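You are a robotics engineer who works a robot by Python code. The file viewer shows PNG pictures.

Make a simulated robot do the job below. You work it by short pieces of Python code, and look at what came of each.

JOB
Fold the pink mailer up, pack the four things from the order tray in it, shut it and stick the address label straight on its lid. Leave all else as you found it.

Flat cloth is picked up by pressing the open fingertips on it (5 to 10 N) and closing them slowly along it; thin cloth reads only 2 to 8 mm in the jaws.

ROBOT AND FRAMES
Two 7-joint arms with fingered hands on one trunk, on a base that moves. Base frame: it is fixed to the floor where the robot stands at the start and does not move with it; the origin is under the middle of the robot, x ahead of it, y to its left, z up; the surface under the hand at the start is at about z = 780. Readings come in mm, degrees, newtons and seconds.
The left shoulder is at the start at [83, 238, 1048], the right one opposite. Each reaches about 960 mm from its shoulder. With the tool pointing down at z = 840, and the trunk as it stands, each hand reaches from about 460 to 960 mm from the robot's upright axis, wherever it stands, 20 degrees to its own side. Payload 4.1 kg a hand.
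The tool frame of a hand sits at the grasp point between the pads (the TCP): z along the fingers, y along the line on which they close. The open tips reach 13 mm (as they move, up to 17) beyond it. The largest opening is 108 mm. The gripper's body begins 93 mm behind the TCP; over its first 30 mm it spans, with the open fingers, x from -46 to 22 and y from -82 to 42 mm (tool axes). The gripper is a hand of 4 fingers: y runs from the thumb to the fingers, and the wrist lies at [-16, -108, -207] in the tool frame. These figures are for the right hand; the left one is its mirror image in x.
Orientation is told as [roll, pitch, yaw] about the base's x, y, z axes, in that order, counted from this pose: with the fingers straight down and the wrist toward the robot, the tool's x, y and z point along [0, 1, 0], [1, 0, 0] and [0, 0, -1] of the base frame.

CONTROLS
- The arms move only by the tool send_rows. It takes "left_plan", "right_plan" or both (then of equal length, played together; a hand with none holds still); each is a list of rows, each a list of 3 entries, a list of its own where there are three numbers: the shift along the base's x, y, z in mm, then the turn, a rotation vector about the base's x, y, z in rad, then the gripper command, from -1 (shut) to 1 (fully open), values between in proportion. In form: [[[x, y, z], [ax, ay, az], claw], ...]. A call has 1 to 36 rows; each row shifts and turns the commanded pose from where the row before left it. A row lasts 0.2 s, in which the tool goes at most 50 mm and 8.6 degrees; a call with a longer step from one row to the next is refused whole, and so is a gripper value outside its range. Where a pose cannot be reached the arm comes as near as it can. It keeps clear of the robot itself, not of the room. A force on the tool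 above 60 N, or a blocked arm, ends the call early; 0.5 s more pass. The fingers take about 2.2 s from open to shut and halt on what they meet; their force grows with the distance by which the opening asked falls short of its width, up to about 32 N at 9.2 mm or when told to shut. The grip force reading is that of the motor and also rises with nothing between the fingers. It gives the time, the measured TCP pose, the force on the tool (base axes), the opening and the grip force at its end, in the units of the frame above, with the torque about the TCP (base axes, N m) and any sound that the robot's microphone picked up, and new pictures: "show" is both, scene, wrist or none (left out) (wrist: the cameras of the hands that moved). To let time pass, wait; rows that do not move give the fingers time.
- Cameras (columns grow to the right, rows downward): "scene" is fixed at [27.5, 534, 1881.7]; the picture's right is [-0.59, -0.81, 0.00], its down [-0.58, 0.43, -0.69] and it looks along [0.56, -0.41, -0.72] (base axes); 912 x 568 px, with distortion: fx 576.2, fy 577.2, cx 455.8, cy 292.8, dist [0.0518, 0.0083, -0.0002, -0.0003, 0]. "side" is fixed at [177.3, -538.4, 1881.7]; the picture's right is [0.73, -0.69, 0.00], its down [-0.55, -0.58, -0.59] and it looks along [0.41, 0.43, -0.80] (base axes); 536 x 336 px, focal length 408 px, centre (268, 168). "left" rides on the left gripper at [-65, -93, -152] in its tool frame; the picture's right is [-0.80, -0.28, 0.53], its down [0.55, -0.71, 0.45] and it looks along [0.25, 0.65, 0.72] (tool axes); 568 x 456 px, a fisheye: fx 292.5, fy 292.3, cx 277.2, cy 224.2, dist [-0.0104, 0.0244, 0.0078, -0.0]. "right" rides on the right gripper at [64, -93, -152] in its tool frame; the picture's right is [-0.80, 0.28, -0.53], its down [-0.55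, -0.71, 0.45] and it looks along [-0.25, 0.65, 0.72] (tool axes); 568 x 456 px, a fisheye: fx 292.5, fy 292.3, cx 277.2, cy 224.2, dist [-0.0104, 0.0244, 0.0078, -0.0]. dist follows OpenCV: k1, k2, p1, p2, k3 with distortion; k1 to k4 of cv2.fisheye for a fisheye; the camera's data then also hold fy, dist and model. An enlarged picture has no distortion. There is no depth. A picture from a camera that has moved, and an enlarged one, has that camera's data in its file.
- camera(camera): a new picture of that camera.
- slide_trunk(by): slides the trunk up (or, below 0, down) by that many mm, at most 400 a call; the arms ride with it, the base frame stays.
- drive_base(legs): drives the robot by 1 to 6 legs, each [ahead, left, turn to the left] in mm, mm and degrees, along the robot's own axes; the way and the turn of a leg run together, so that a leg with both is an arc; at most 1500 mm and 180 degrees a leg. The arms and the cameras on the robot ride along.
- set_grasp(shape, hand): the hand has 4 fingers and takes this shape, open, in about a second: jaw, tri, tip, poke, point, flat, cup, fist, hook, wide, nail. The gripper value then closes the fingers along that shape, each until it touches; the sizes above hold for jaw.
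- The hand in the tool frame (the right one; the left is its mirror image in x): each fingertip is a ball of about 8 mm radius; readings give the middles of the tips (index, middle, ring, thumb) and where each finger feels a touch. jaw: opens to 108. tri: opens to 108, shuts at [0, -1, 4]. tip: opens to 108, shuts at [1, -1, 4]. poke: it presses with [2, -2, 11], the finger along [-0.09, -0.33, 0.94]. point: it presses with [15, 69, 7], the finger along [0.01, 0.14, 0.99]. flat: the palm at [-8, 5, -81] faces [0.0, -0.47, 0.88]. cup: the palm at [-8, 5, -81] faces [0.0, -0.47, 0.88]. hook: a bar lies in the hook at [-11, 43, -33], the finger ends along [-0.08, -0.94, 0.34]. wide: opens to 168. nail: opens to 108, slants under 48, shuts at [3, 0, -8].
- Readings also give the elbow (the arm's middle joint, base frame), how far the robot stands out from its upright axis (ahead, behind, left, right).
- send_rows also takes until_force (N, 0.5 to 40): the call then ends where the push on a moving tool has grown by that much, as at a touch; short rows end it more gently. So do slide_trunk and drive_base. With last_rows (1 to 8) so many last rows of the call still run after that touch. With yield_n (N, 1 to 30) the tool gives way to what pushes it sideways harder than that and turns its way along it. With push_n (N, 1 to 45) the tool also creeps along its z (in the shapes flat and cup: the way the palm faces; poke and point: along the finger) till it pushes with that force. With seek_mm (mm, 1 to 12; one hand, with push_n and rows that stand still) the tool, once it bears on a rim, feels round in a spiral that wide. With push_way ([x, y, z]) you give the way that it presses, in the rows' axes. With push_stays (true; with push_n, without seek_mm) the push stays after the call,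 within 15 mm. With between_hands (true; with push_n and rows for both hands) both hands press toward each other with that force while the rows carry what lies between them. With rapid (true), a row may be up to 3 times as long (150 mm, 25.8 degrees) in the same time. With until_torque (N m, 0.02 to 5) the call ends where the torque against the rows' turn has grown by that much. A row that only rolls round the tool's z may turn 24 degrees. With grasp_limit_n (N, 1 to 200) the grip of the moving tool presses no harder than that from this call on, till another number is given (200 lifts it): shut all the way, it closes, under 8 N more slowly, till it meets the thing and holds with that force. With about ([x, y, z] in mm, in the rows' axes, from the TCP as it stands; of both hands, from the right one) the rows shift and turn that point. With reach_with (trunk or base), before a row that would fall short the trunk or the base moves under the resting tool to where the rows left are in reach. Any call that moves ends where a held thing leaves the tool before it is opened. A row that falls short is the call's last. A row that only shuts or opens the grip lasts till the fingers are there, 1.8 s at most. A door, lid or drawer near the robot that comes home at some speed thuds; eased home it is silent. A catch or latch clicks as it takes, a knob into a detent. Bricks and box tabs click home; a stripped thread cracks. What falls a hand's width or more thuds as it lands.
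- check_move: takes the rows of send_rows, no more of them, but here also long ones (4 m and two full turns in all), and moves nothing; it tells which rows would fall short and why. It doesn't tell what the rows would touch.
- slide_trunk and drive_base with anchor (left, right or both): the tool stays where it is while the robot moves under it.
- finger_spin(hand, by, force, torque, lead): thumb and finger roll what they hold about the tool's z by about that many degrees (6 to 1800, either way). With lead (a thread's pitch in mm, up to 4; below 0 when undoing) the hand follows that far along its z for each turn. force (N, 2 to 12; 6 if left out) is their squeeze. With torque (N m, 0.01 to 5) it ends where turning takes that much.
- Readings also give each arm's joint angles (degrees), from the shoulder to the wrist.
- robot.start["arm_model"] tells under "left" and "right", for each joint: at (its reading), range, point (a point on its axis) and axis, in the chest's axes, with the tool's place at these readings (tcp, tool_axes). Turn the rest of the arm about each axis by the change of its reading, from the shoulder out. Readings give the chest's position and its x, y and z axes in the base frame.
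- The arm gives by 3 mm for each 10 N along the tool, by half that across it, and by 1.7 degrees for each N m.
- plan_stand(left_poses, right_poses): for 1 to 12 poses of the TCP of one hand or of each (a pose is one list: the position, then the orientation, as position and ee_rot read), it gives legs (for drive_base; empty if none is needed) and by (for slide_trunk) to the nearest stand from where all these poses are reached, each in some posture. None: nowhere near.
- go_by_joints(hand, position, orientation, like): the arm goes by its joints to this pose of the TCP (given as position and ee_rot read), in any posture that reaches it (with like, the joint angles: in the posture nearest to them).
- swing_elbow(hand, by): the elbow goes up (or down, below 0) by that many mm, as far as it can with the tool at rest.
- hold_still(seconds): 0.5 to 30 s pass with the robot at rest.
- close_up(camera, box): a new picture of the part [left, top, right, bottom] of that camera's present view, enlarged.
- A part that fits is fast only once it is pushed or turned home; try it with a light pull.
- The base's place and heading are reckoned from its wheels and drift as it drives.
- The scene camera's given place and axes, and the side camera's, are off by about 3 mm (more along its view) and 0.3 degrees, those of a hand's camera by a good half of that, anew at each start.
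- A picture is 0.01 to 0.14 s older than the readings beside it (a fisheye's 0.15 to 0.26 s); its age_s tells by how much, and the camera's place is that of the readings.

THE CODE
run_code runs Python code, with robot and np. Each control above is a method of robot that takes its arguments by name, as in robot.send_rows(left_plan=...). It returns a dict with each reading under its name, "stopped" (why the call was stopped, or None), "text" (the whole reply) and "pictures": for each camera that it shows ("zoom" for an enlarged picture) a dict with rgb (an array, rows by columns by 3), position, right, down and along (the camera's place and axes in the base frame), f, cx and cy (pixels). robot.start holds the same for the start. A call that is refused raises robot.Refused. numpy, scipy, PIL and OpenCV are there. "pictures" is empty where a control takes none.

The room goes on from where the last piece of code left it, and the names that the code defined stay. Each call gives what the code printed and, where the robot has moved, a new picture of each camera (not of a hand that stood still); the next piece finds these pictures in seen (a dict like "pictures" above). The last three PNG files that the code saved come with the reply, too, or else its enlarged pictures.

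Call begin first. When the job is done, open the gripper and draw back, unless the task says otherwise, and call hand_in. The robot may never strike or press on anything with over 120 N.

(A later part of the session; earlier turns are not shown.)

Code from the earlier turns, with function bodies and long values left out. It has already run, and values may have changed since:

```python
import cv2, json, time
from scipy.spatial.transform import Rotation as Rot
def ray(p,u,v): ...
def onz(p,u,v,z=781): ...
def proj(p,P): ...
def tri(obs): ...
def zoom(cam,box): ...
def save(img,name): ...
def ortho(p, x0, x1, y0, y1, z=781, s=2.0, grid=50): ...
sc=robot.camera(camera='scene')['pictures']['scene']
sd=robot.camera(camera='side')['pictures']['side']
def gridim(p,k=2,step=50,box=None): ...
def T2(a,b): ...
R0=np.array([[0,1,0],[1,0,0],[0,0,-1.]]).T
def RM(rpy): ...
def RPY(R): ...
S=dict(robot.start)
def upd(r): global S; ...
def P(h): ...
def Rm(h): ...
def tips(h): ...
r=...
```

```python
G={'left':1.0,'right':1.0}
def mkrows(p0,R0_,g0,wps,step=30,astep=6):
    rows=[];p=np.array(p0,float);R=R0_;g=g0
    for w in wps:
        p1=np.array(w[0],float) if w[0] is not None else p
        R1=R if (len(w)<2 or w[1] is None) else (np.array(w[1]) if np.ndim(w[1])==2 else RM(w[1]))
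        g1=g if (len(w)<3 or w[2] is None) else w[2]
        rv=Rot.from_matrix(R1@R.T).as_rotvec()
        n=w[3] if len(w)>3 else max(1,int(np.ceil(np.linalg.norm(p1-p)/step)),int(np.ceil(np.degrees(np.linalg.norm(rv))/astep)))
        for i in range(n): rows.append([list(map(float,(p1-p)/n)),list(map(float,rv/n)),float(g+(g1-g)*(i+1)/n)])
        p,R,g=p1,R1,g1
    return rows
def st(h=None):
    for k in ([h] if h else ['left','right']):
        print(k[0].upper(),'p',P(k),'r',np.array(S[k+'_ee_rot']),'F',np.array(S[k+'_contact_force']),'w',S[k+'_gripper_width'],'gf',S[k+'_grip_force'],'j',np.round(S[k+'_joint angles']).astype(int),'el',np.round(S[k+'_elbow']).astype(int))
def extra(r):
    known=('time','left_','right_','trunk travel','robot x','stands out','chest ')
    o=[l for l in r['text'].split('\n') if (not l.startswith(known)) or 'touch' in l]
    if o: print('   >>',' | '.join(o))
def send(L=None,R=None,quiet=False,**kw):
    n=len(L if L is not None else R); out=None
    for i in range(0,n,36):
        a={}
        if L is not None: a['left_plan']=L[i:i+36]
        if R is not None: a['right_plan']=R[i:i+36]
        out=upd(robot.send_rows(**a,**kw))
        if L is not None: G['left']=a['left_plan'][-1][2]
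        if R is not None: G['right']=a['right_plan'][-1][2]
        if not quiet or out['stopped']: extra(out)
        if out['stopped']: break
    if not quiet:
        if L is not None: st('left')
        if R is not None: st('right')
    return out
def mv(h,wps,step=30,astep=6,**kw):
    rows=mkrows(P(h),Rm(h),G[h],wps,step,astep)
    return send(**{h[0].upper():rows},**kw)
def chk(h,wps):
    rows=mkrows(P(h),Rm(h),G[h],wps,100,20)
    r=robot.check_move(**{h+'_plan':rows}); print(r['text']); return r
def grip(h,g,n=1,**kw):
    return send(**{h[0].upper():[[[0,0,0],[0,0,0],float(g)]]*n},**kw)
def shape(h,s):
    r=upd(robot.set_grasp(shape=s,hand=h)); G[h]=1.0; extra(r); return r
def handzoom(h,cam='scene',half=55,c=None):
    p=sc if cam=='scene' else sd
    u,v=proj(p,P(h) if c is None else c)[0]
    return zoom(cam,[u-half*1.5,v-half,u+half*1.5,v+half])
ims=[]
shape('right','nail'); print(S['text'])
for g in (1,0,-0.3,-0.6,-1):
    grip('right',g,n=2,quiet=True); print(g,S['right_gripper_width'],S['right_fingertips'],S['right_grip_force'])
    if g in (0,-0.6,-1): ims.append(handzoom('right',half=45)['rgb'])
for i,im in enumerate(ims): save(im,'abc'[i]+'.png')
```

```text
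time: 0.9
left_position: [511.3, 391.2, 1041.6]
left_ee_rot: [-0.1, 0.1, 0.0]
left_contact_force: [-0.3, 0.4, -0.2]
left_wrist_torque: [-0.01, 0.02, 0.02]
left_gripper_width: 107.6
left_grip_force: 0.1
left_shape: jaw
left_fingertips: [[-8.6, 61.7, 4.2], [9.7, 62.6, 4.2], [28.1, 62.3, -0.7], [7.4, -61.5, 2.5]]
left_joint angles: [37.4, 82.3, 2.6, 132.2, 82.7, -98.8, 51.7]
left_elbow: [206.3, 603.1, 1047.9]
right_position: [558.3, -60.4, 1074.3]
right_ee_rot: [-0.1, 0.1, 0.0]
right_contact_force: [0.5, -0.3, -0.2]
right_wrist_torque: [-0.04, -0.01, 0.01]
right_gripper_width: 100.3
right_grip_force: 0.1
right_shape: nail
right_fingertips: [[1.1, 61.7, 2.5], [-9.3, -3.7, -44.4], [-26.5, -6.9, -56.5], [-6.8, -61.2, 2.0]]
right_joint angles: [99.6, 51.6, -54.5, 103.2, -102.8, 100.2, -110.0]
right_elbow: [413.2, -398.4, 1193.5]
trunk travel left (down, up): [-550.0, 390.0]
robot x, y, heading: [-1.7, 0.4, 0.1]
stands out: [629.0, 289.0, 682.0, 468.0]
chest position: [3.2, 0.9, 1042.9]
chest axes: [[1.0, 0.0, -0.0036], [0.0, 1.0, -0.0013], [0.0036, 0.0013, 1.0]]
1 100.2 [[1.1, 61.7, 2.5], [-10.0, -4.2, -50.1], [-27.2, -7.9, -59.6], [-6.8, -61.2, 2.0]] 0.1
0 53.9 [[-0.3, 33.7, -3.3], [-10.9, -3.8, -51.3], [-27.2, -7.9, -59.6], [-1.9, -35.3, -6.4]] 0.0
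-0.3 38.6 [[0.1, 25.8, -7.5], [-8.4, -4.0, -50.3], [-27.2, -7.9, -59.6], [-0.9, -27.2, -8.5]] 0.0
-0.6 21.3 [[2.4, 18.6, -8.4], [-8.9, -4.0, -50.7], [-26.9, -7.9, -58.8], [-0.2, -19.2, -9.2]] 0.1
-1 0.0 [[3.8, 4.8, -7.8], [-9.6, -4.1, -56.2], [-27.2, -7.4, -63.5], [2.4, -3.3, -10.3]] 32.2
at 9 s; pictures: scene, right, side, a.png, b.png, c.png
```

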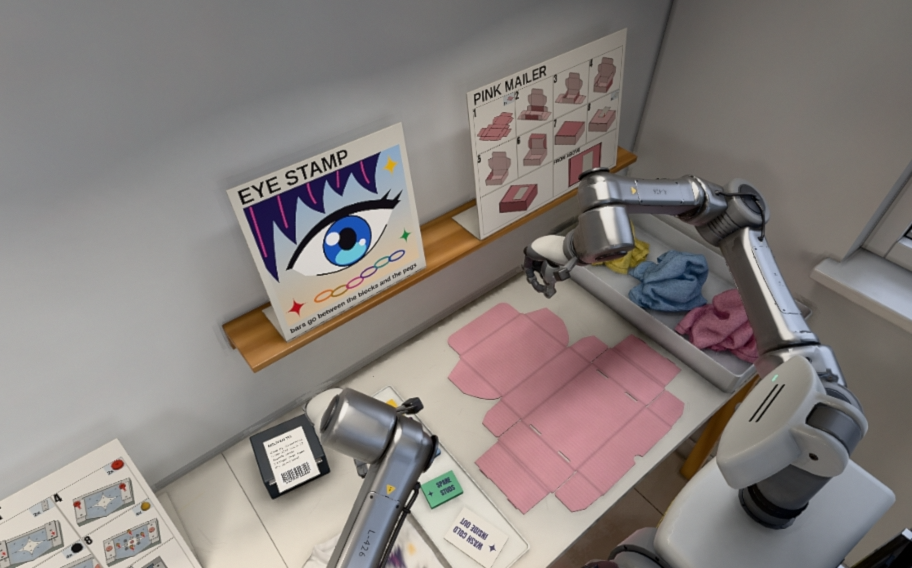

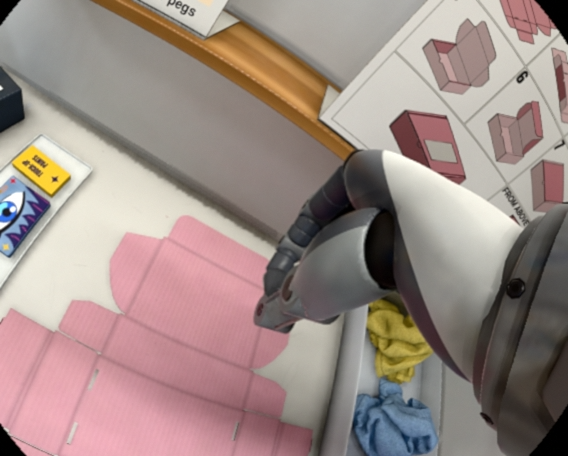

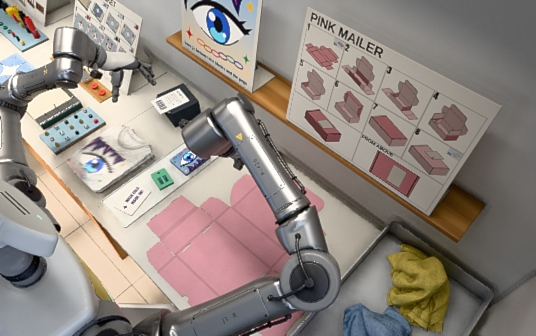

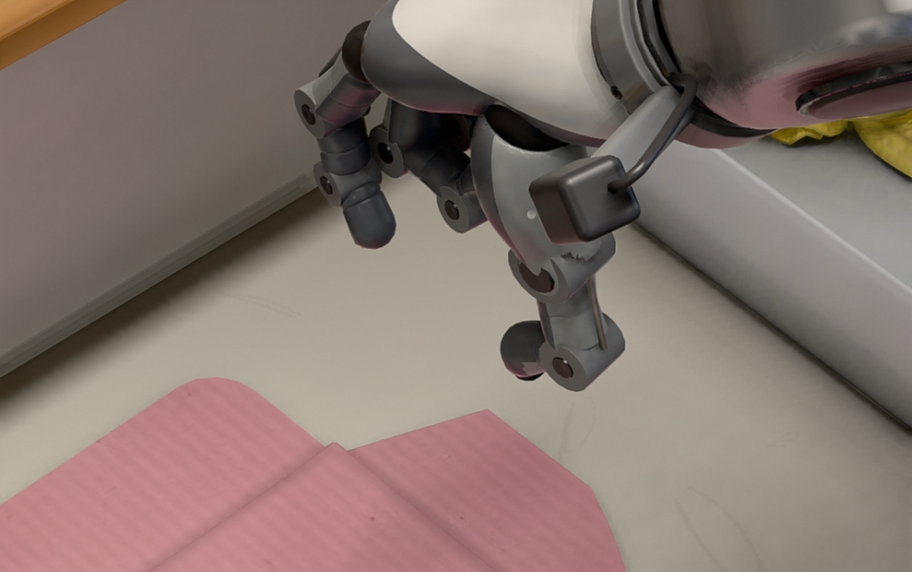

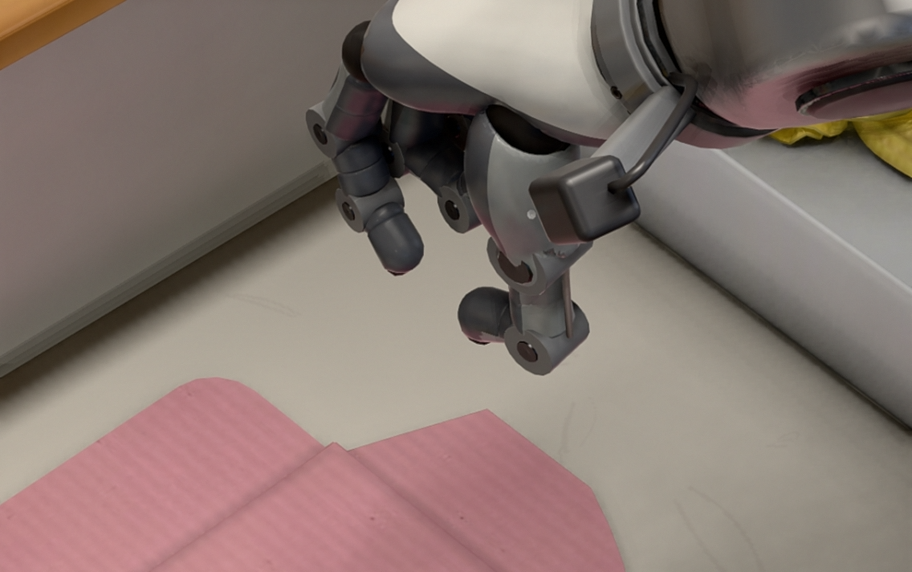

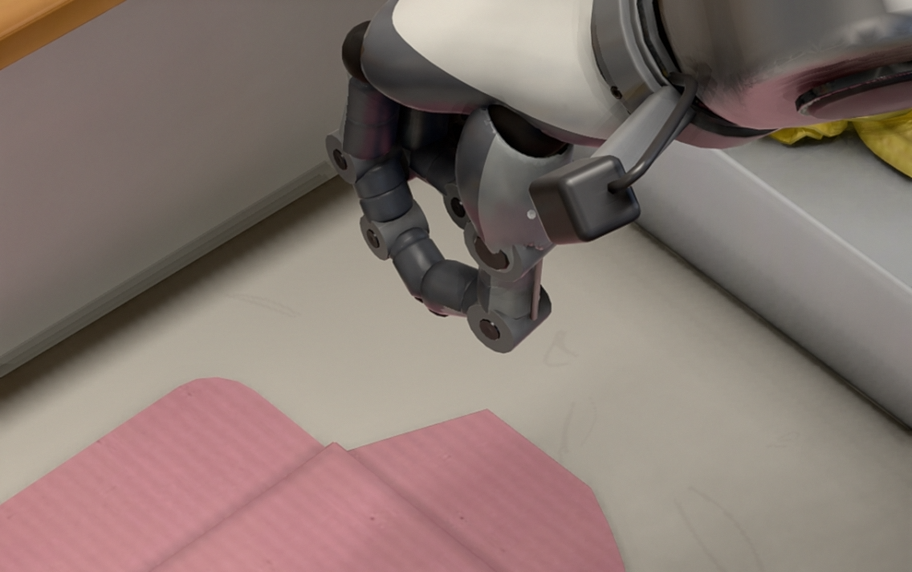

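```python
grip('right',0.3,quiet=True)
r=upd(robot.drive_base(legs=[[-180,0,0]])); extra(r); st(); print(S['robot x, y, heading'])
chk('right',[([420,-60,1100],[54,0,42])])
```

```text
L p [ 332.6  390.9 1043.1] r [-0.1  0.1  0. ] F [ 0.5 -0.2 -0.4] w 107.6 gf 0.1 j [ 37  82   2 132  83 -99  52] el [  27  602 1047]
R p [ 379.2  -61.  1074.6] r [-0.1  0.1  0. ] F [ 0.1 -0.1  0.2] w 69.8 gf 0.1 j [ 100   52  -54  103 -103  100 -110] el [ 236 -396 1195]
[-178.4, 2.2, 0.3]
every row is in reach
right fingertips at the last pose, as now bent (base frame): [[449.0, -30.0, 1099.0], [447.0, -98.0, 1123.0], [456.0, -114.0, 1114.0], [387.0, -90.0, 1096.0]]
at 12 s; pictures: scene, right, left, side
```

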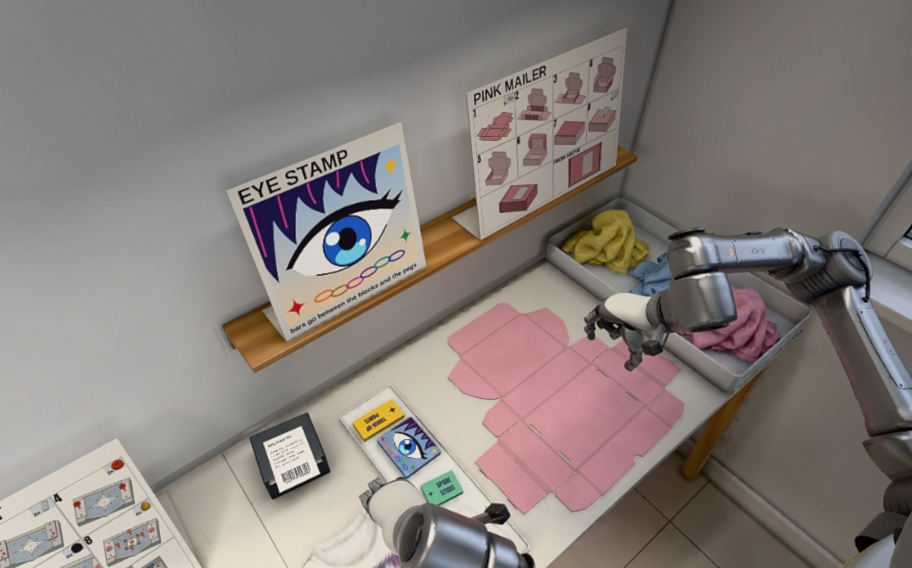

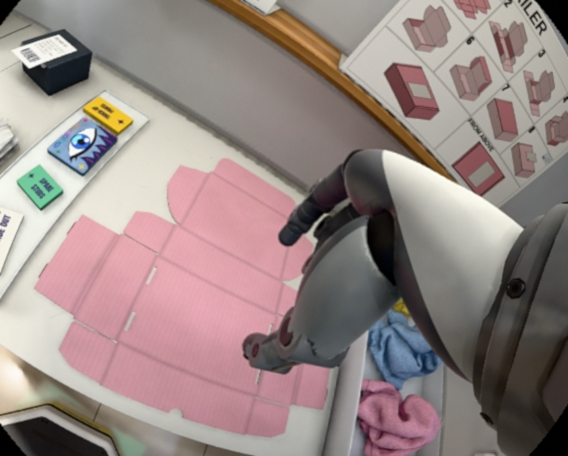

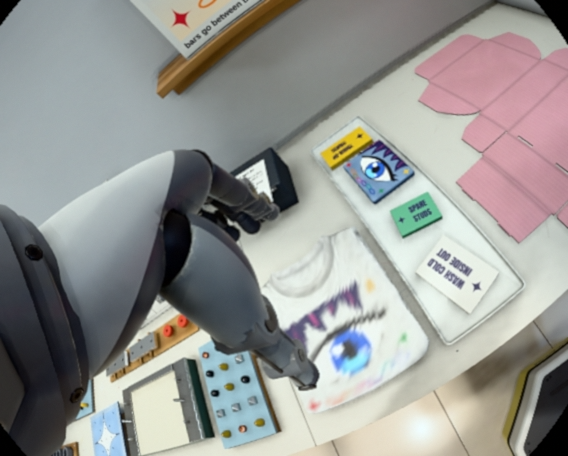

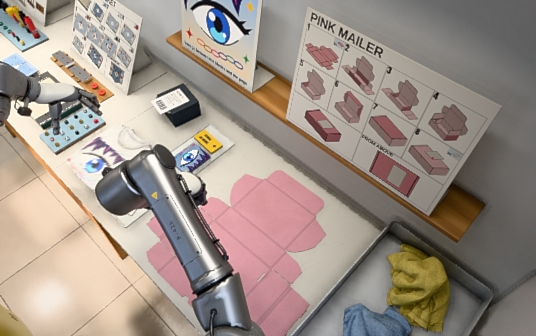

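```python
REF={k:v for k,v in seen.items()}
REF['z_blank']=zoom('scene',[430,290,700,520])
REF['z_tray']=zoom('scene',[330,375,540,568])
REF['z_card']=zoom('scene',[560,130,620,195])
tp=np.array([430,0,1150.]); d=sc['position']-tp; d/=np.linalg.norm(d)
roll=np.degrees(np.arcsin(d[2])); yaw=np.degrees(np.arctan2(-d[0],d[1])); print(roll,yaw)
mv('right',[(tp,[roll,0,yaw])])
def toolview(p,h,y0=-130,y1=130,z0=-150,z1=30,s=2.2,x=0):
    ys=y0+np.arange(int((y1-y0)*s))/s; zs=z0+np.arange(int((z1-z0)*s))/s
    Z,Y=np.meshgrid(zs,ys,indexing='ij')
    Q=np.stack([np.full(Y.size,x),Y.ravel(),Z.ravel()],1)@Rm(h).T+P(h)
    uv=proj(p,Q).astype(np.float32)
    im=cv2.remap(np.ascontiguousarray(p['rgb']),uv[:,0].reshape(Y.shape),uv[:,1].reshape(Y.shape),cv2.INTER_CUBIC)
    for y in range(-120,131,20):
        cv2.putText(im,str(y),(int((y-y0)*s)-12,10),0,0.35,(0,0,255),1)
        for z in range(-140,31,20): cv2.drawMarker(im,(int((y-y0)*s),int((z-z0)*s)),(0,255,0) if (y,z)==(0,0) else (0,0,255),cv2.MARKER_CROSS,4,1)
    for z in range(-140,31,20): cv2.putText(im,str(z),(0,int((z-z0)*s)+4),0,0.35,(0,0,255),1)
    for t in S[h+'_fingertips']: cv2.circle(im,(int((t[1]-y0)*s),int((t[2]-z0)*s)),2,(255,0,0),-1)
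    return im
TIPS={};ims=[]
for s_,gs in (('nail',(1,-0.3,-0.8)),('tip',(0,-0.8)),('jaw',(1,0,-0.8)),('poke',(1,)),('point',(1,)),('flat',(1,)),('hook',(1,))):
    shape('right',s_)
    for g in gs:
        grip('right',g,n=3,quiet=True); TIPS[s_,g]=S['right_fingertips']; print(s_,g,S['right_gripper_width'],S['right_fingertips'])
        im=toolview(handzoom('right',half=75,c=P('right')+Rm('right')@[0,0,-60]),'right'); cv2.putText(im,f'{s_} {g}',(40,35),0,0.7,(255,0,0),2); ims.append(im)
for i in range(3): save(np.vstack([np.hstack(ims[4*i:4*i+2]),np.hstack(ims[4*i+2:4*i+4])]),'abc'[i]+'.png')
```

```text
47.575755195086714 37.00698912524837
   >> right joints allow a turn about the tool's z of: [100.0, -20.0]
R p [ 428.4   -0.9 1149.9] r [47.6  0.  37.1] F [ 0.1  0.2 -1.1] w 69.8 gf 0.2 j [  80   42  -33   74  -71   77 -151] el [ 263 -383 1066]
nail 1 105.3 [[0.7, 61.0, 2.9], [-9.5, -3.7, -51.0], [-26.4, -8.5, -59.7], [-7.1, -60.7, 2.0]]
nail -0.3 38.2 [[0.5, 26.7, -8.6], [-10.3, -3.4, -51.2], [-26.4, -8.5, -59.7], [-0.9, -28.2, -9.3]]
nail -0.8 12.3 [[2.7, 13.3, -8.6], [-10.3, -3.4, -51.2], [-26.6, -6.8, -60.0], [1.0, -13.3, -9.5]]
tip 0 53.7 [[-0.5, 33.6, 4.6], [-10.3, -3.4, -51.2], [-26.6, -6.8, -60.0], [-2.8, -35.0, 2.5]]
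tip -0.8 10.1 [[1.2, 12.8, 3.7], [-9.3, -3.8, -50.9], [-27.6, -8.3, -58.8], [-0.7, -12.9, 3.5]]
jaw 1 104.8 [[9.3, 61.9, 4.1], [-10.3, 61.1, 4.3], [-26.9, 62.3, -0.8], [-6.7, -61.3, 1.3]]
jaw 0 53.1 [[9.5, 34.6, 4.9], [-10.2, 35.2, 6.1], [-27.5, 36.4, 0.5], [-4.1, -35.7, 3.6]]
jaw -0.8 10.4 [[8.1, 8.1, 3.7], [-10.2, 11.0, 3.8], [-27.3, 13.5, -0.3], [1.0, -9.1, 1.1]]
poke 1 0.0 [[2.5, -0.3, 3.4], [-10.4, -4.2, -51.6], [-27.2, -7.4, -58.8], [5.7, -2.5, -45.1]]
point 1 0.0 [[14.0, 64.0, 3.0], [-10.4, -8.0, -59.9], [-27.1, -10.4, -67.5], [11.1, 34.5, -27.2]]
flat 1 0.0 [[12.0, 97.6, -19.8], [-11.1, 115.2, -21.0], [-36.3, 105.6, -25.9], [14.1, 53.0, -29.2]]
hook 1 40.2 [[10.5, 52.5, -12.4], [-11.4, 40.2, -9.7], [-30.7, 33.9, -17.4], [12.3, 48.4, -24.0]]
at 40 s; pictures: scene, right, side, a.png, b.png, c.png
```

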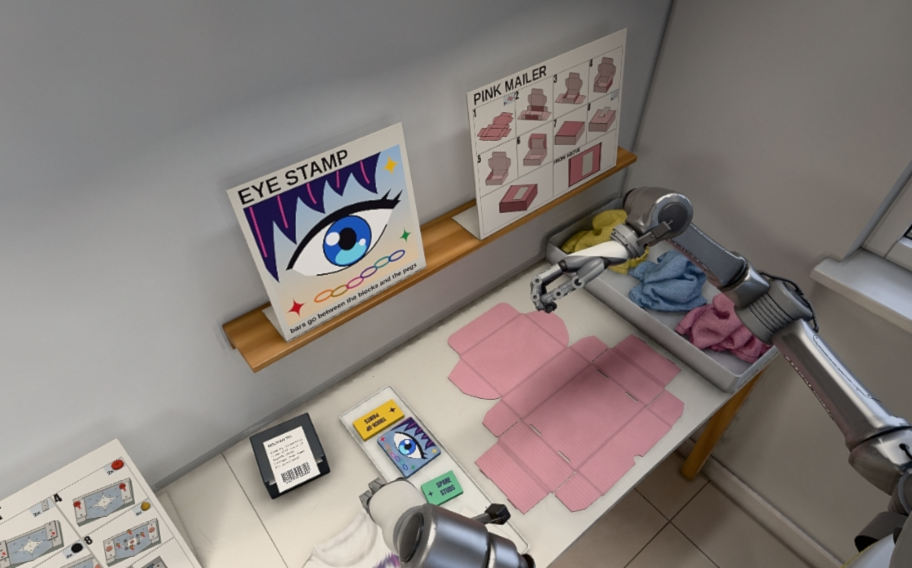

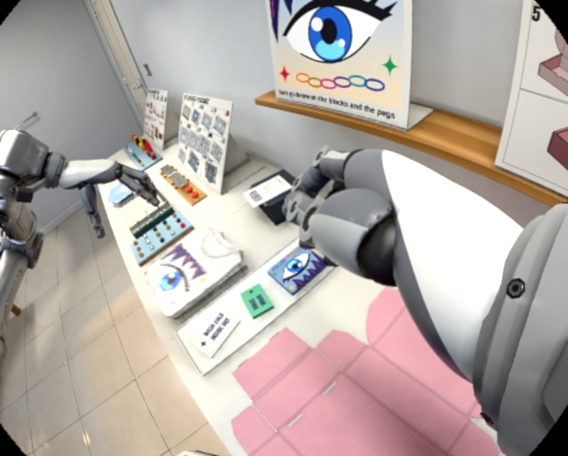

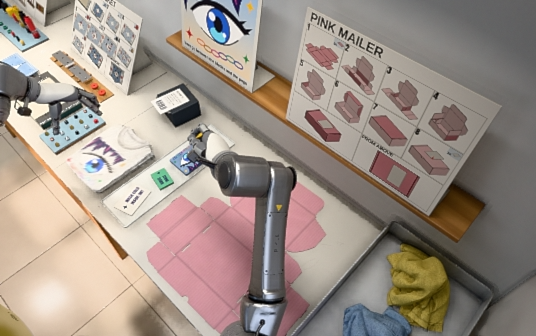

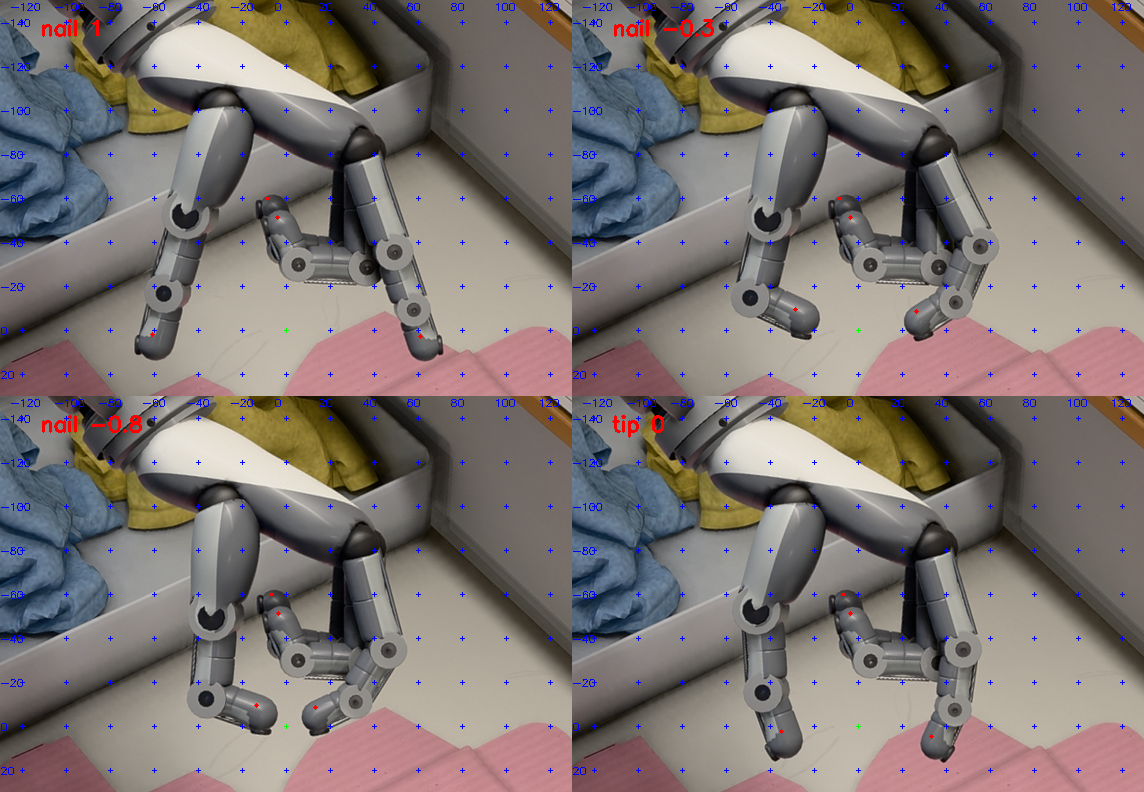

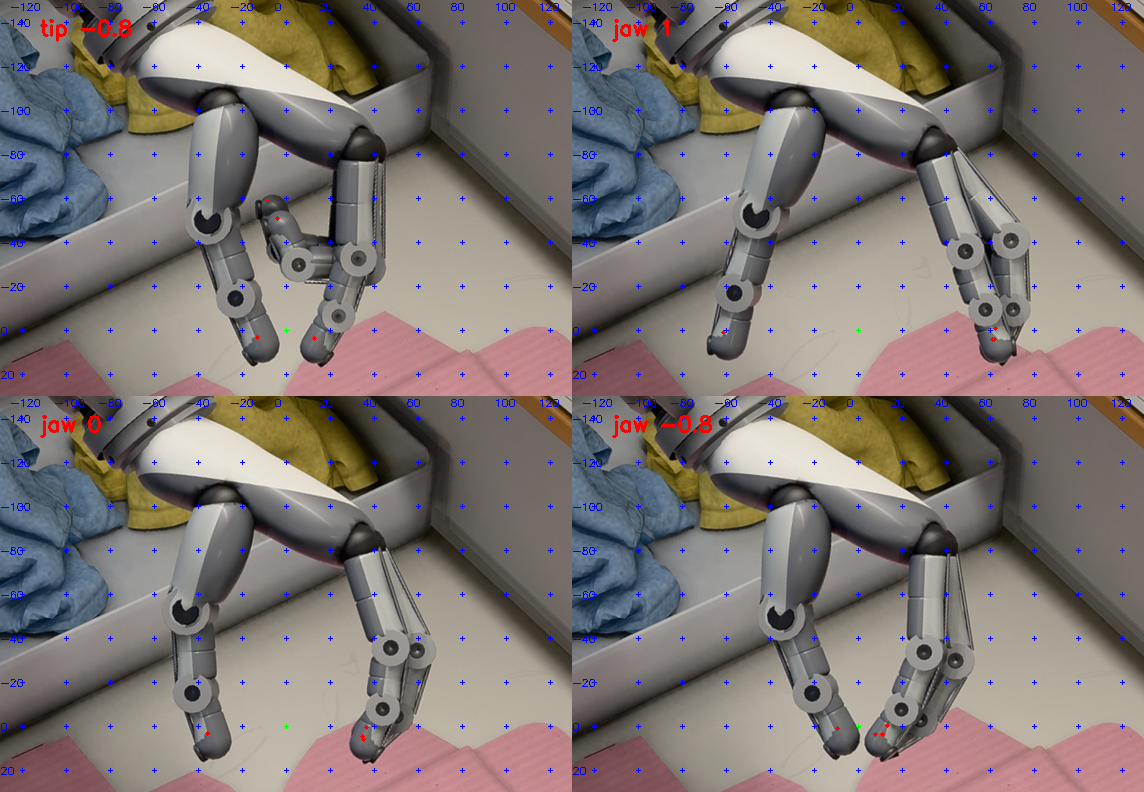

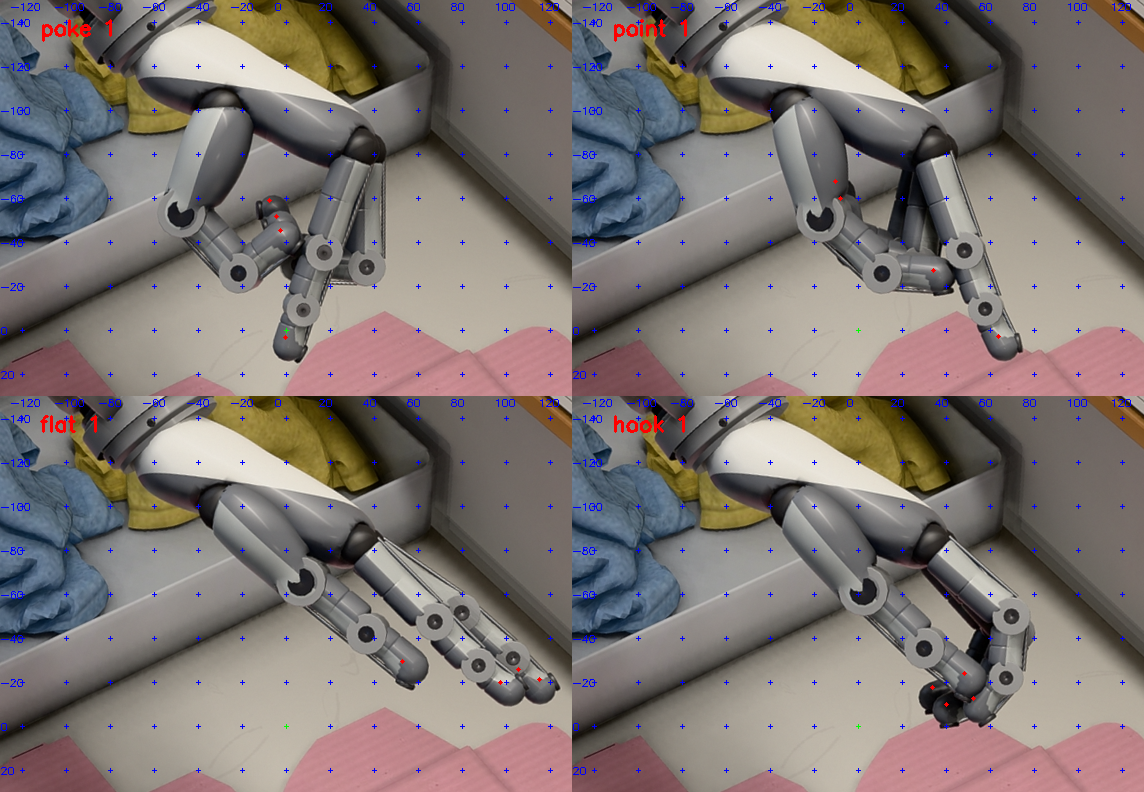

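```python
from scipy.optimize import least_squares
AM=robot.start['arm_model']
def rotm(a,t):
    a=np.array(a,float);a/=np.linalg.norm(a);K=np.array([[0,-a[2],a[1]],[a[2],0,-a[0]],[-a[1],a[0],0]]);return np.eye(3)+np.sin(t)*K+(1-np.cos(t))*K@K
def fk(h,q,chest=None):
    m=AM[h]; R=np.eye(3);t=np.zeros(3);pts=[];axs=[]
    for i in range(7):
        p=np.array(m['point'][i]); pts.append(R@p+t); axs.append(R@np.array(m['axis'][i]))
        Ri=rotm(m['axis'][i],np.radians(q[i]-m['at'][i])); t=t+R@(p-Ri@p); R=R@Ri
    tcp=R@np.array(m['tcp'])+t; Rt=R@np.array(m['tool_axes']).T
    C=np.array(S['chest axes']).T; c=np.array(S['chest position']) if chest is None else np.array(chest)
    return C@tcp+c, C@Rt, np.array(pts)@C.T+c, np.array(axs)@C.T
for h in ('left','right'):
    p,R,pts,_=fk(h,S[h+'_joint angles']); print(h,p-P(h),RPY(R),S[h+'_ee_rot']); print((pts-p)@R)
def ik(h,p,R,q0,chest=None,it=60,center=0.3):
    rg=np.array(AM[h]['range']); q=np.array(q0,float); mid=rg.mean(1); half=(rg[:,1]-rg[:,0])/2
    for k in range(it):
        t,Rt,pts,axs=fk(h,q,chest)
        e=np.r_[(p-t)/300,Rot.from_matrix(R@Rt.T).as_rotvec()]
        J=np.vstack([np.cross(axs,t-pts).T/300,axs.T])
        Ji=J.T@np.linalg.inv(J@J.T+1e-3*np.eye(6))
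        n=(q-mid)/half
        dq=Ji@e+(np.eye(7)-Ji@J)@(-center*n**5*(k<it-10))
        s=np.abs(dq).max(); dq*=min(1,0.3/max(s,1e-9))
        q=np.clip(q+np.degrees(dq),rg[:,0]+1,rg[:,1]-1)
    t,Rt,pts,axs=fk(h,q,chest)
    err=np.linalg.norm(p-t)+5*np.degrees(np.linalg.norm(Rot.from_matrix(R@Rt.T).as_rotvec()))
    return q,err,np.min(np.minimum(q-rg[:,0],rg[:,1]-q)),pts
def iks(h,p,R,chest=None,n=16):
    rg=np.array(AM[h]['range']); rng=np.random.default_rng(0); out=[]
    for i in range(n):
        q,e,m,pts=ik(h,np.array(p,float),R,rng.uniform(rg[:,0],rg[:,1]),chest,it=80)
        if e<3 and not any(np.abs(q-o[0]).max()<35 for o in out): out.append((q,m,pts[3]))
    return sorted(out,key=lambda o:-o[1])
for ch in ([-177,0,1043],[-177,0,1200]):
  for yaw in (0,45,90,135):
    print('chest',ch,'yaw',yaw)
    for q,m,el in iks('right',[400,-130,800],RM([0,0,yaw]),ch)[:4]: print('   ',np.round(q),round(m),np.round(el))
```

```text
left [-3.  -1.5  2.2] [-0.  0.  0.] [-0.1, 0.1, 0.0]
[[-224.2 -437.7    2. ]
 [-152.  -424.5   -2.4]
 [ -41.  -395.2    3.6]
 [ 212.4 -302.7   -2.1]
 [ 149.6 -238.3  -65.9]
 [  16.2 -108.2 -207. ]
 [  16.2  -75.1 -163.1]]
right [-3.5 -2.6  1.1] [47.5 -0.1 36.9] [47.5, 0.1, 36.9]
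[[  49.6 -525.1  213.3]
 [  16.5 -549.1  152. ]
 [ -56.2 -499.    78.6]
 [-204.7 -359.2  -98.2]
 [-179.5 -265.9 -151.3]
 [ -16.2 -108.2 -206.9]
 [ -16.2  -75.1 -163. ]]
chest [-177, 0, 1043] yaw 0
    [  90.   57.  -89.  114. -123.   68.  -93.] 30 [ 223. -447. 1132.]
chest [-177, 0, 1043] yaw 45
    [ 57.  61. -60. 127.  58. -60.  36.] 17 [ 164. -515.  982.]
    [  85.   65.  -90.  106.  -96.   37. -162.] 10 [ 188. -495. 1115.]
    [  35.   24.   -4.  107. -132.  100.  168.] 4 [ 145. -371.  780.]
    [ 126.   43. -145.  107. -125.   -1. -103.] 2 [ 208. -321. 1297.]
chest [-177, 0, 1043] yaw 90
    [ 67.  58. -70.  90. -64.  58. 124.] 48 [ 198. -488. 1021.]
    [ 57.  55. -49. 112.  97. -68. -28.] 32 [ 185. -490.  968.]
    [ 114.  -19.  134.   89.  -72. -101. -135.] 4 [ 212.    0. 1116.]
    [ 123.   38. -146.   94. -154.  -36. -109.] 1 [ 227. -294. 1278.]
chest [-177, 0, 1043] yaw 135
    [ 75.  48. -77.  73. -54.  85.  79.] 30 [ 245. -422. 1028.]
    [ 72.  49. -62.  93. 121. -86. -77.] 29 [ 239. -431. 1022.]
    [115. -15. 141.  94.  76. 104.  -6.] 6 [ 222.  -17. 1133.]
    [ 110.  -17.  135.   70.  -92. -110. -163.] 5 [ 225.  -15. 1102.]
chest [-177, 0, 1200] yaw 0
    [ 47.  46. -76. 118.  18. -78.  88.] 26 [ 165. -461. 1032.]
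    [  73.   49.  -91.  107. -142.   64.  -88.] 22 [ 238. -431. 1173.]
chest [-177, 0, 1200] yaw 45
    [  86.   52. -113.   98. -121.   17. -136.] 34 [ 240. -431. 1244.]
    [ 52.  56. -80. 116.  37. -42.  43.] 28 [ 162. -500. 1091.]
    [  20.   18.   -5.   99. -140.   83.  153.] 19 [  59. -346.  870.]
    [  24.  -22.   15.  108.    3. -101.  -49.] 1 [ 48. -93. 880.]
chest [-177, 0, 1200] yaw 90
    [ 66.  53. -92.  82. -52.  39. 106.] 55 [ 211. -463. 1142.]
    [ 45.  45. -52.  79. -84.  63. 116.] 52 [ 167. -456. 1029.]
    [ 45.  47. -54. 103.  86. -61. -38.] 41 [ 163. -469. 1039.]
    [ 103.   32. -143.   84. -149.  -30. -122.] 4 [ 281. -290. 1309.]
chest [-177, 0, 1200] yaw 135
    [ 63.  40. -79.  62. -60.  79.  69.] 36 [ 238. -396. 1095.]
    [ 60.  41. -65.  85. 109. -81. -86.] 34 [ 229. -407. 1086.]
    [ 96. -19. 135.  85.  90.  98.  -6.] 4 [ 233.  -31. 1170.]
    [  90.  -21.  122.   60.  -78. -104. -161.] 2 [ 229.  -35. 1140.]
at 40 s; pictures: none, as the robot has not moved
```

```python
shape('right','nail'); ims=[]
def toolview2(p,h,y0=-70,y1=70,z0=-35,z1=20,s=8,x=0):
    ys=y0+np.arange(int((y1-y0)*s))/s; zs=z0+np.arange(int((z1-z0)*s))/s
    Z,Y=np.meshgrid(zs,ys,indexing='ij')
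    Q=np.stack([np.full(Y.size,x),Y.ravel(),Z.ravel()],1)@Rm(h).T+P(h)
    uv=proj(p,Q).astype(np.float32)
    im=cv2.remap(np.ascontiguousarray(p['rgb']),uv[:,0].reshape(Y.shape),uv[:,1].reshape(Y.shape),cv2.INTER_CUBIC)
    for y in range(y0,y1,10):
        cv2.putText(im,str(y),(int((y-y0)*s)-12,10),0,0.35,(0,0,255),1)
        for z in range(-30,z1,10): cv2.drawMarker(im,(int((y-y0)*s),int((z-z0)*s)),(0,255,0) if (y,z)==(0,0) else (0,0,255),cv2.MARKER_CROSS,4,1)
    for t in S[h+'_fingertips']: cv2.circle(im,(int((t[1]-y0)*s),int((t[2]-z0)*s)),2,(255,0,0),-1)
    return im
for g in (0.15,-0.12,-0.3,-0.7):
    grip('right',g,n=4,quiet=True); print(g,S['right_gripper_width'],S['right_fingertips'])
    ims.append(toolview2(handzoom('right',half=38,c=P('right')+Rm('right')@[0,0,-10]),'right'))
save(np.vstack(ims[:2]),'a.png');save(np.vstack(ims[2:]),'b.png')
```

```text
0.15 60.6 [[-0.1, 37.7, -1.3], [-8.7, -4.4, -50.5], [-27.5, -8.4, -60.0], [-2.8, -38.2, -2.5]]
-0.12 48.7 [[0.7, 31.2, -7.5], [-8.7, -4.4, -50.5], [-27.5, -8.4, -60.0], [-2.0, -31.8, -9.0]]
-0.3 37.8 [[1.8, 27.9, -7.8], [-8.7, -4.4, -50.5], [-27.5, -8.4, -60.0], [-0.3, -26.7, -8.4]]
-0.7 15.7 [[2.1, 17.3, -6.8], [-8.7, -4.4, -50.5], [-27.5, -8.4, -60.0], [1.3, -15.5, -8.2]]
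at 48 s; pictures: scene, right, side, a.png, b.png
```

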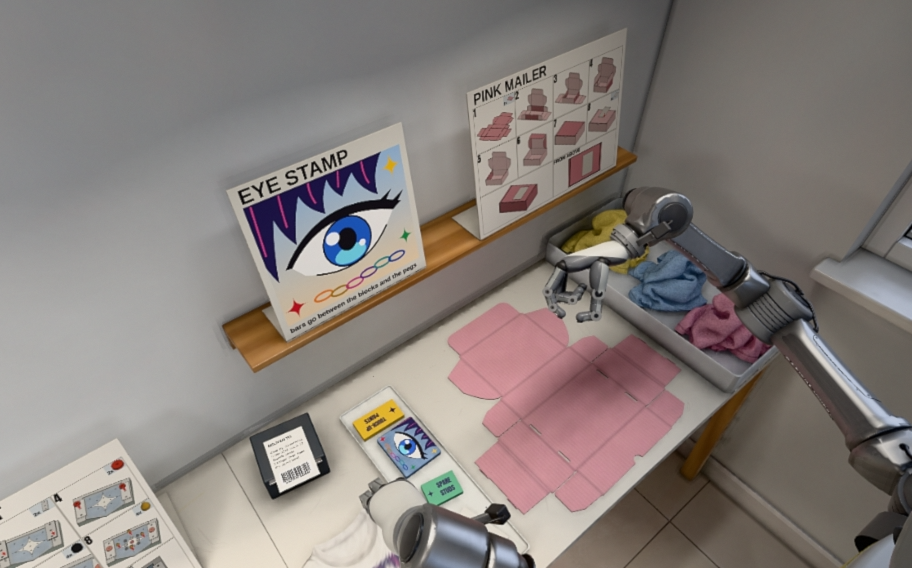

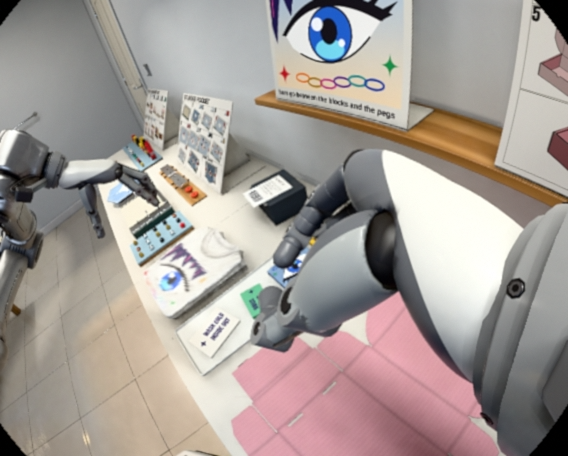

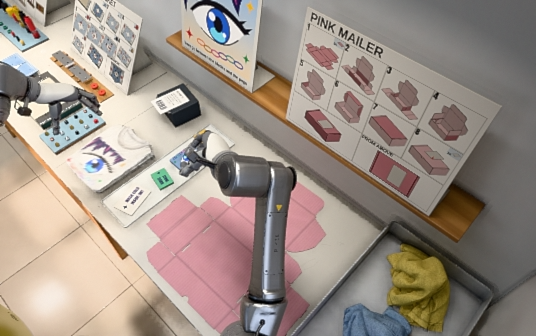

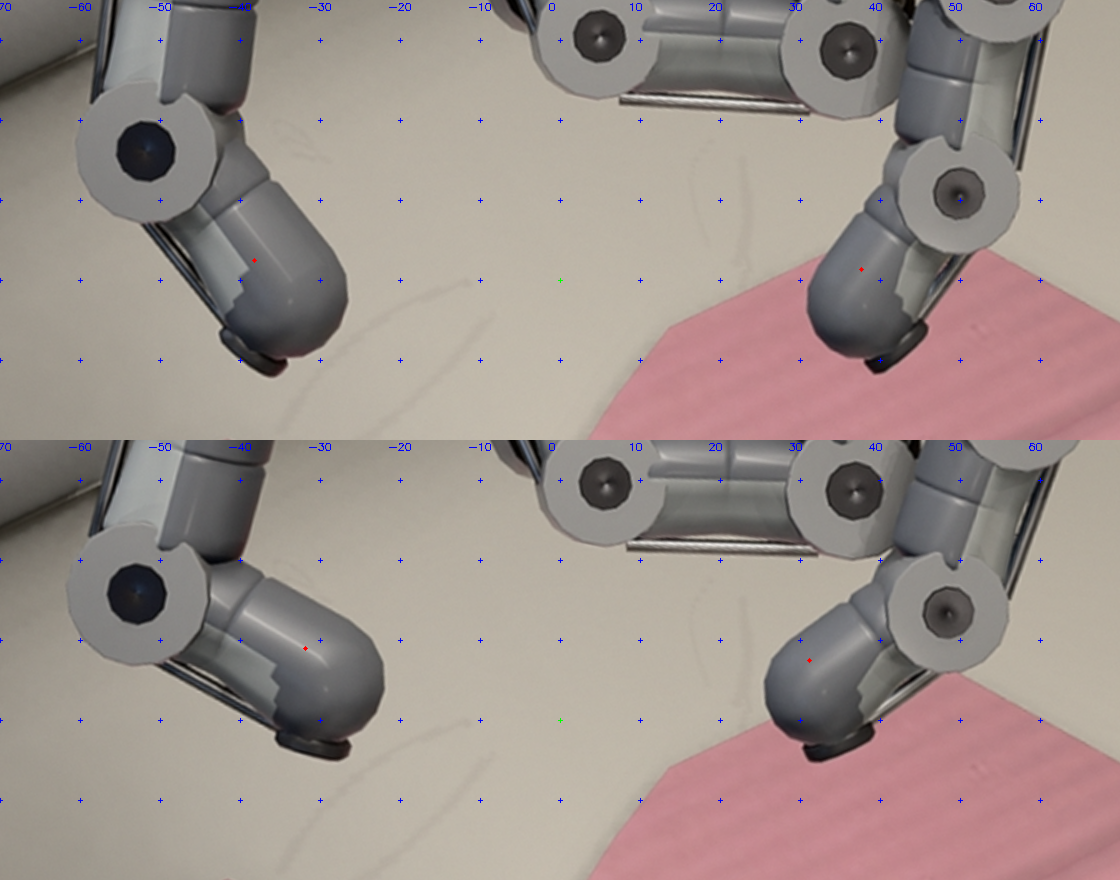

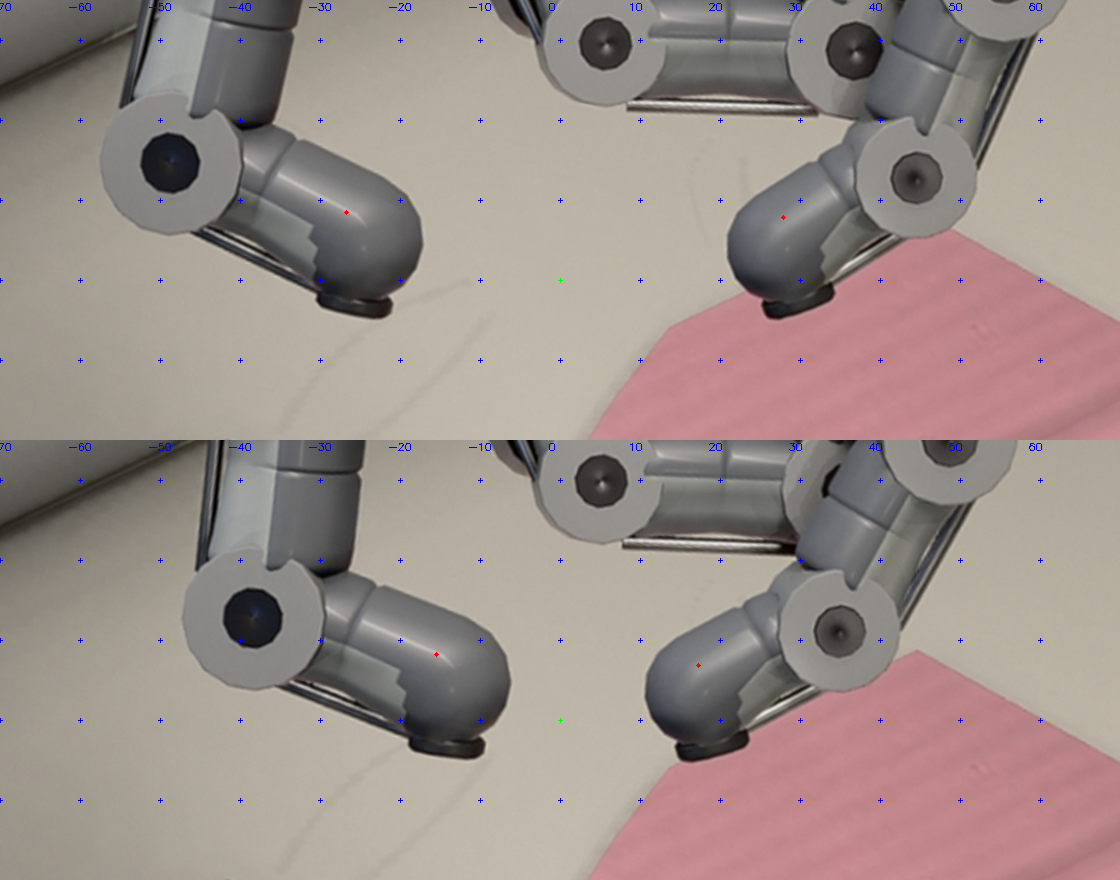

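```python
mv('right',[([340,-150,1080],[20,0,40])])
r=upd(robot.slide_trunk(by=130)); extra(r); st(); print(S['chest position'])
tp=np.array([400,-200,1100.]); 
q,e,m,pts=ik('right',tp,RM([0,0,40]),[52,56,-80,116,37,-42,43]); print(q,e,m)
try:
    r=upd(robot.go_by_joints(hand='right',position=list(tp),orientation=[0,0,40],like=list(map(float,q)))); extra(r); st()
except robot.Refused as ex: print(ex)
```

```text
>> right joints allow a turn about the tool's z of: [190.0, -10.0]
R p [ 339.9 -152.3 1080.1] r [20.   0.  40.2] F [-0.2 -0.3  0.1] w 16.1 gf 0.1 j [  69   65  -28  101  -75   84 -159] el [ 172 -514 1072]
L p [ 332.3  390.2 1171.7] r [-0.1  0.1  0. ] F [ 0.5 -0.7  0.8] w 107.6 gf 0.0 j [ 37  82   3 132  82 -99  52] el [  27  603 1173]
R p [ 339.8 -152.9 1209.5] r [20.1  0.1 40.3] F [-0.4 -0.2 -0.4] w 16.1 gf 0.1 j [  69   65  -27  101  -75   84 -159] el [ 170 -515 1199]
[-174.6, 1.3, 1172.8]
[ 80.8  79.4 -63.2 128.2  86.4 -59.1  32.4] 8.236131071607934e-13 15.76614876998272
L p [ 332.2  391.2 1172.1] r [-0.1  0.1  0. ] F [ 0.2  0.2 -0.2] w 107.6 gf 0.1 j [ 37  82   2 132  83 -98  52] el [  25  603 1180]
R p [ 400.1 -200.2 1100.6] r [ 0.1 -0.2 39.9] F [ 0.3  0.  -0.6] w 16.1 gf 0.3 j [ 78  79 -60 129  86 -60  32] el [ 114 -551 1261]
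at 56 s; pictures: scene, right, left, side
```

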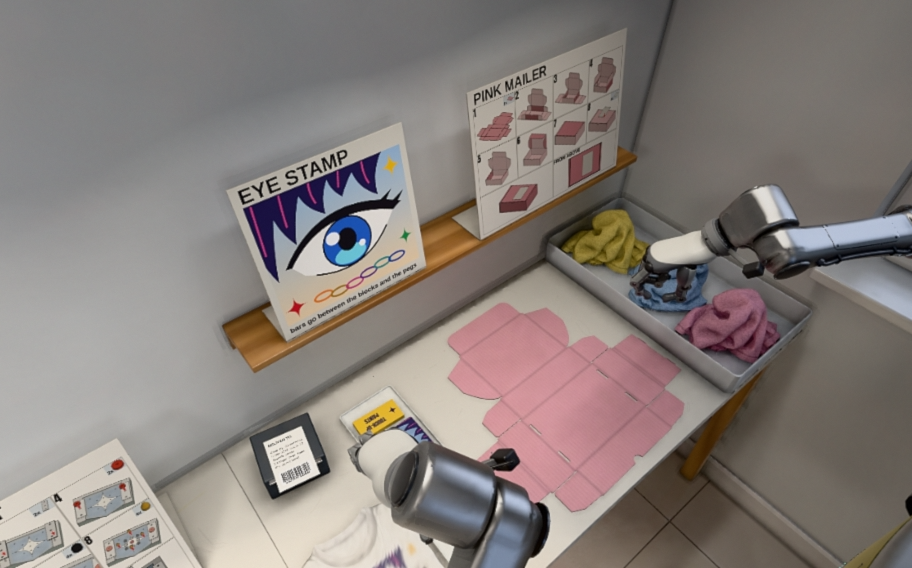

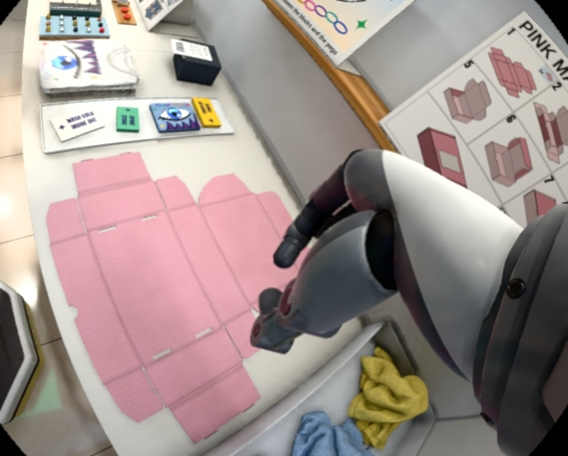

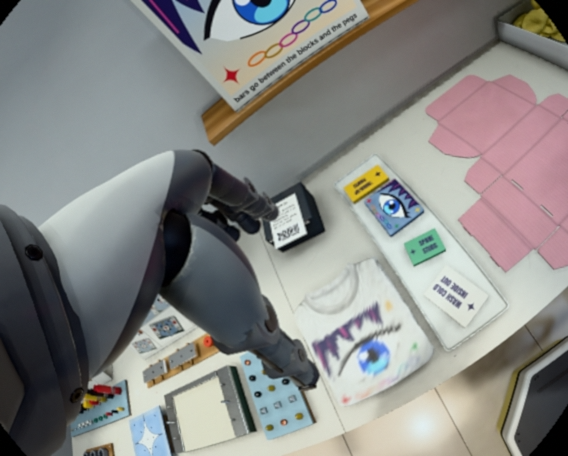

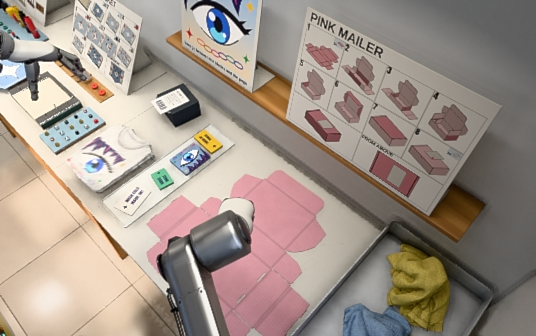

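```python
BOX={'c':np.array([414.7,-97.,780.]),'a':4.6}
def BR(): return Rot.from_euler('z',BOX['a'],degrees=True).as_matrix()
def B(u,v,w=0): return BOX['c']+BR()@np.array([u,v,w],float)
def toB(p): return (np.array(p)-BOX['c'])@BR()
def orthoB(p,u0,u1,v0,v1,w=1.5,s=2.0,grid=20):
    us=u1-np.arange(int((u1-u0)*s))/s; vs=v1-np.arange(int((v1-v0)*s))/s
    U,V=np.meshgrid(us,vs,indexing='ij')
    Q=np.stack([U.ravel(),V.ravel(),np.full(U.size,w)],1)@BR().T+BOX['c']
    uv=proj(p,Q).astype(np.float32)
    im=cv2.remap(np.ascontiguousarray(p['rgb']),uv[:,0].reshape(U.shape),uv[:,1].reshape(U.shape),cv2.INTER_CUBIC)
    for x in range(int(np.ceil(u0/grid))*grid,int(u1),grid):
        r=int(round((u1-x)*s)); cv2.putText(im,str(x),(0,r+4),0,0.35,(0,0,255),1)
        for y in range(int(np.ceil(v0/grid))*grid,int(v1),grid):
            c=int(round((v1-y)*s)); cv2.drawMarker(im,(c,r),(0,0,255),cv2.MARKER_CROSS,3,1)
    for y in range(int(np.ceil(v0/grid))*grid,int(v1),grid):
        c=int(round((v1-y)*s)); cv2.putText(im,str(y),(c-12,10),0,0.35,(0,0,255),1)
    return im
save(orthoB(REF['z_blank'],-180,380,-290,290),'a.png')
zr=zoom('right',[30,130,330,456]); save(orthoB(zr,-180,380,-290,290),'b.png')
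print('bin rim far-left',tri([(sc,546,237),(sd,393,221)]))
print('bin rim far-right',tri([(sc,623,194),(sd,494,291)]))
save(zoom('scene',[530,180,830,410])['rgb'],'c.png')
```

```text
bin rim far-left (array([ 839.6, -367.6,  847.8]), [5.425348170768563, 5.425348170768498])
bin rim far-right (array([ 847.7, -669.4,  857.5]), [0.15339016068688455, 0.15339016068668687])
at 56 s; pictures: a.png, b.png, c.png
```

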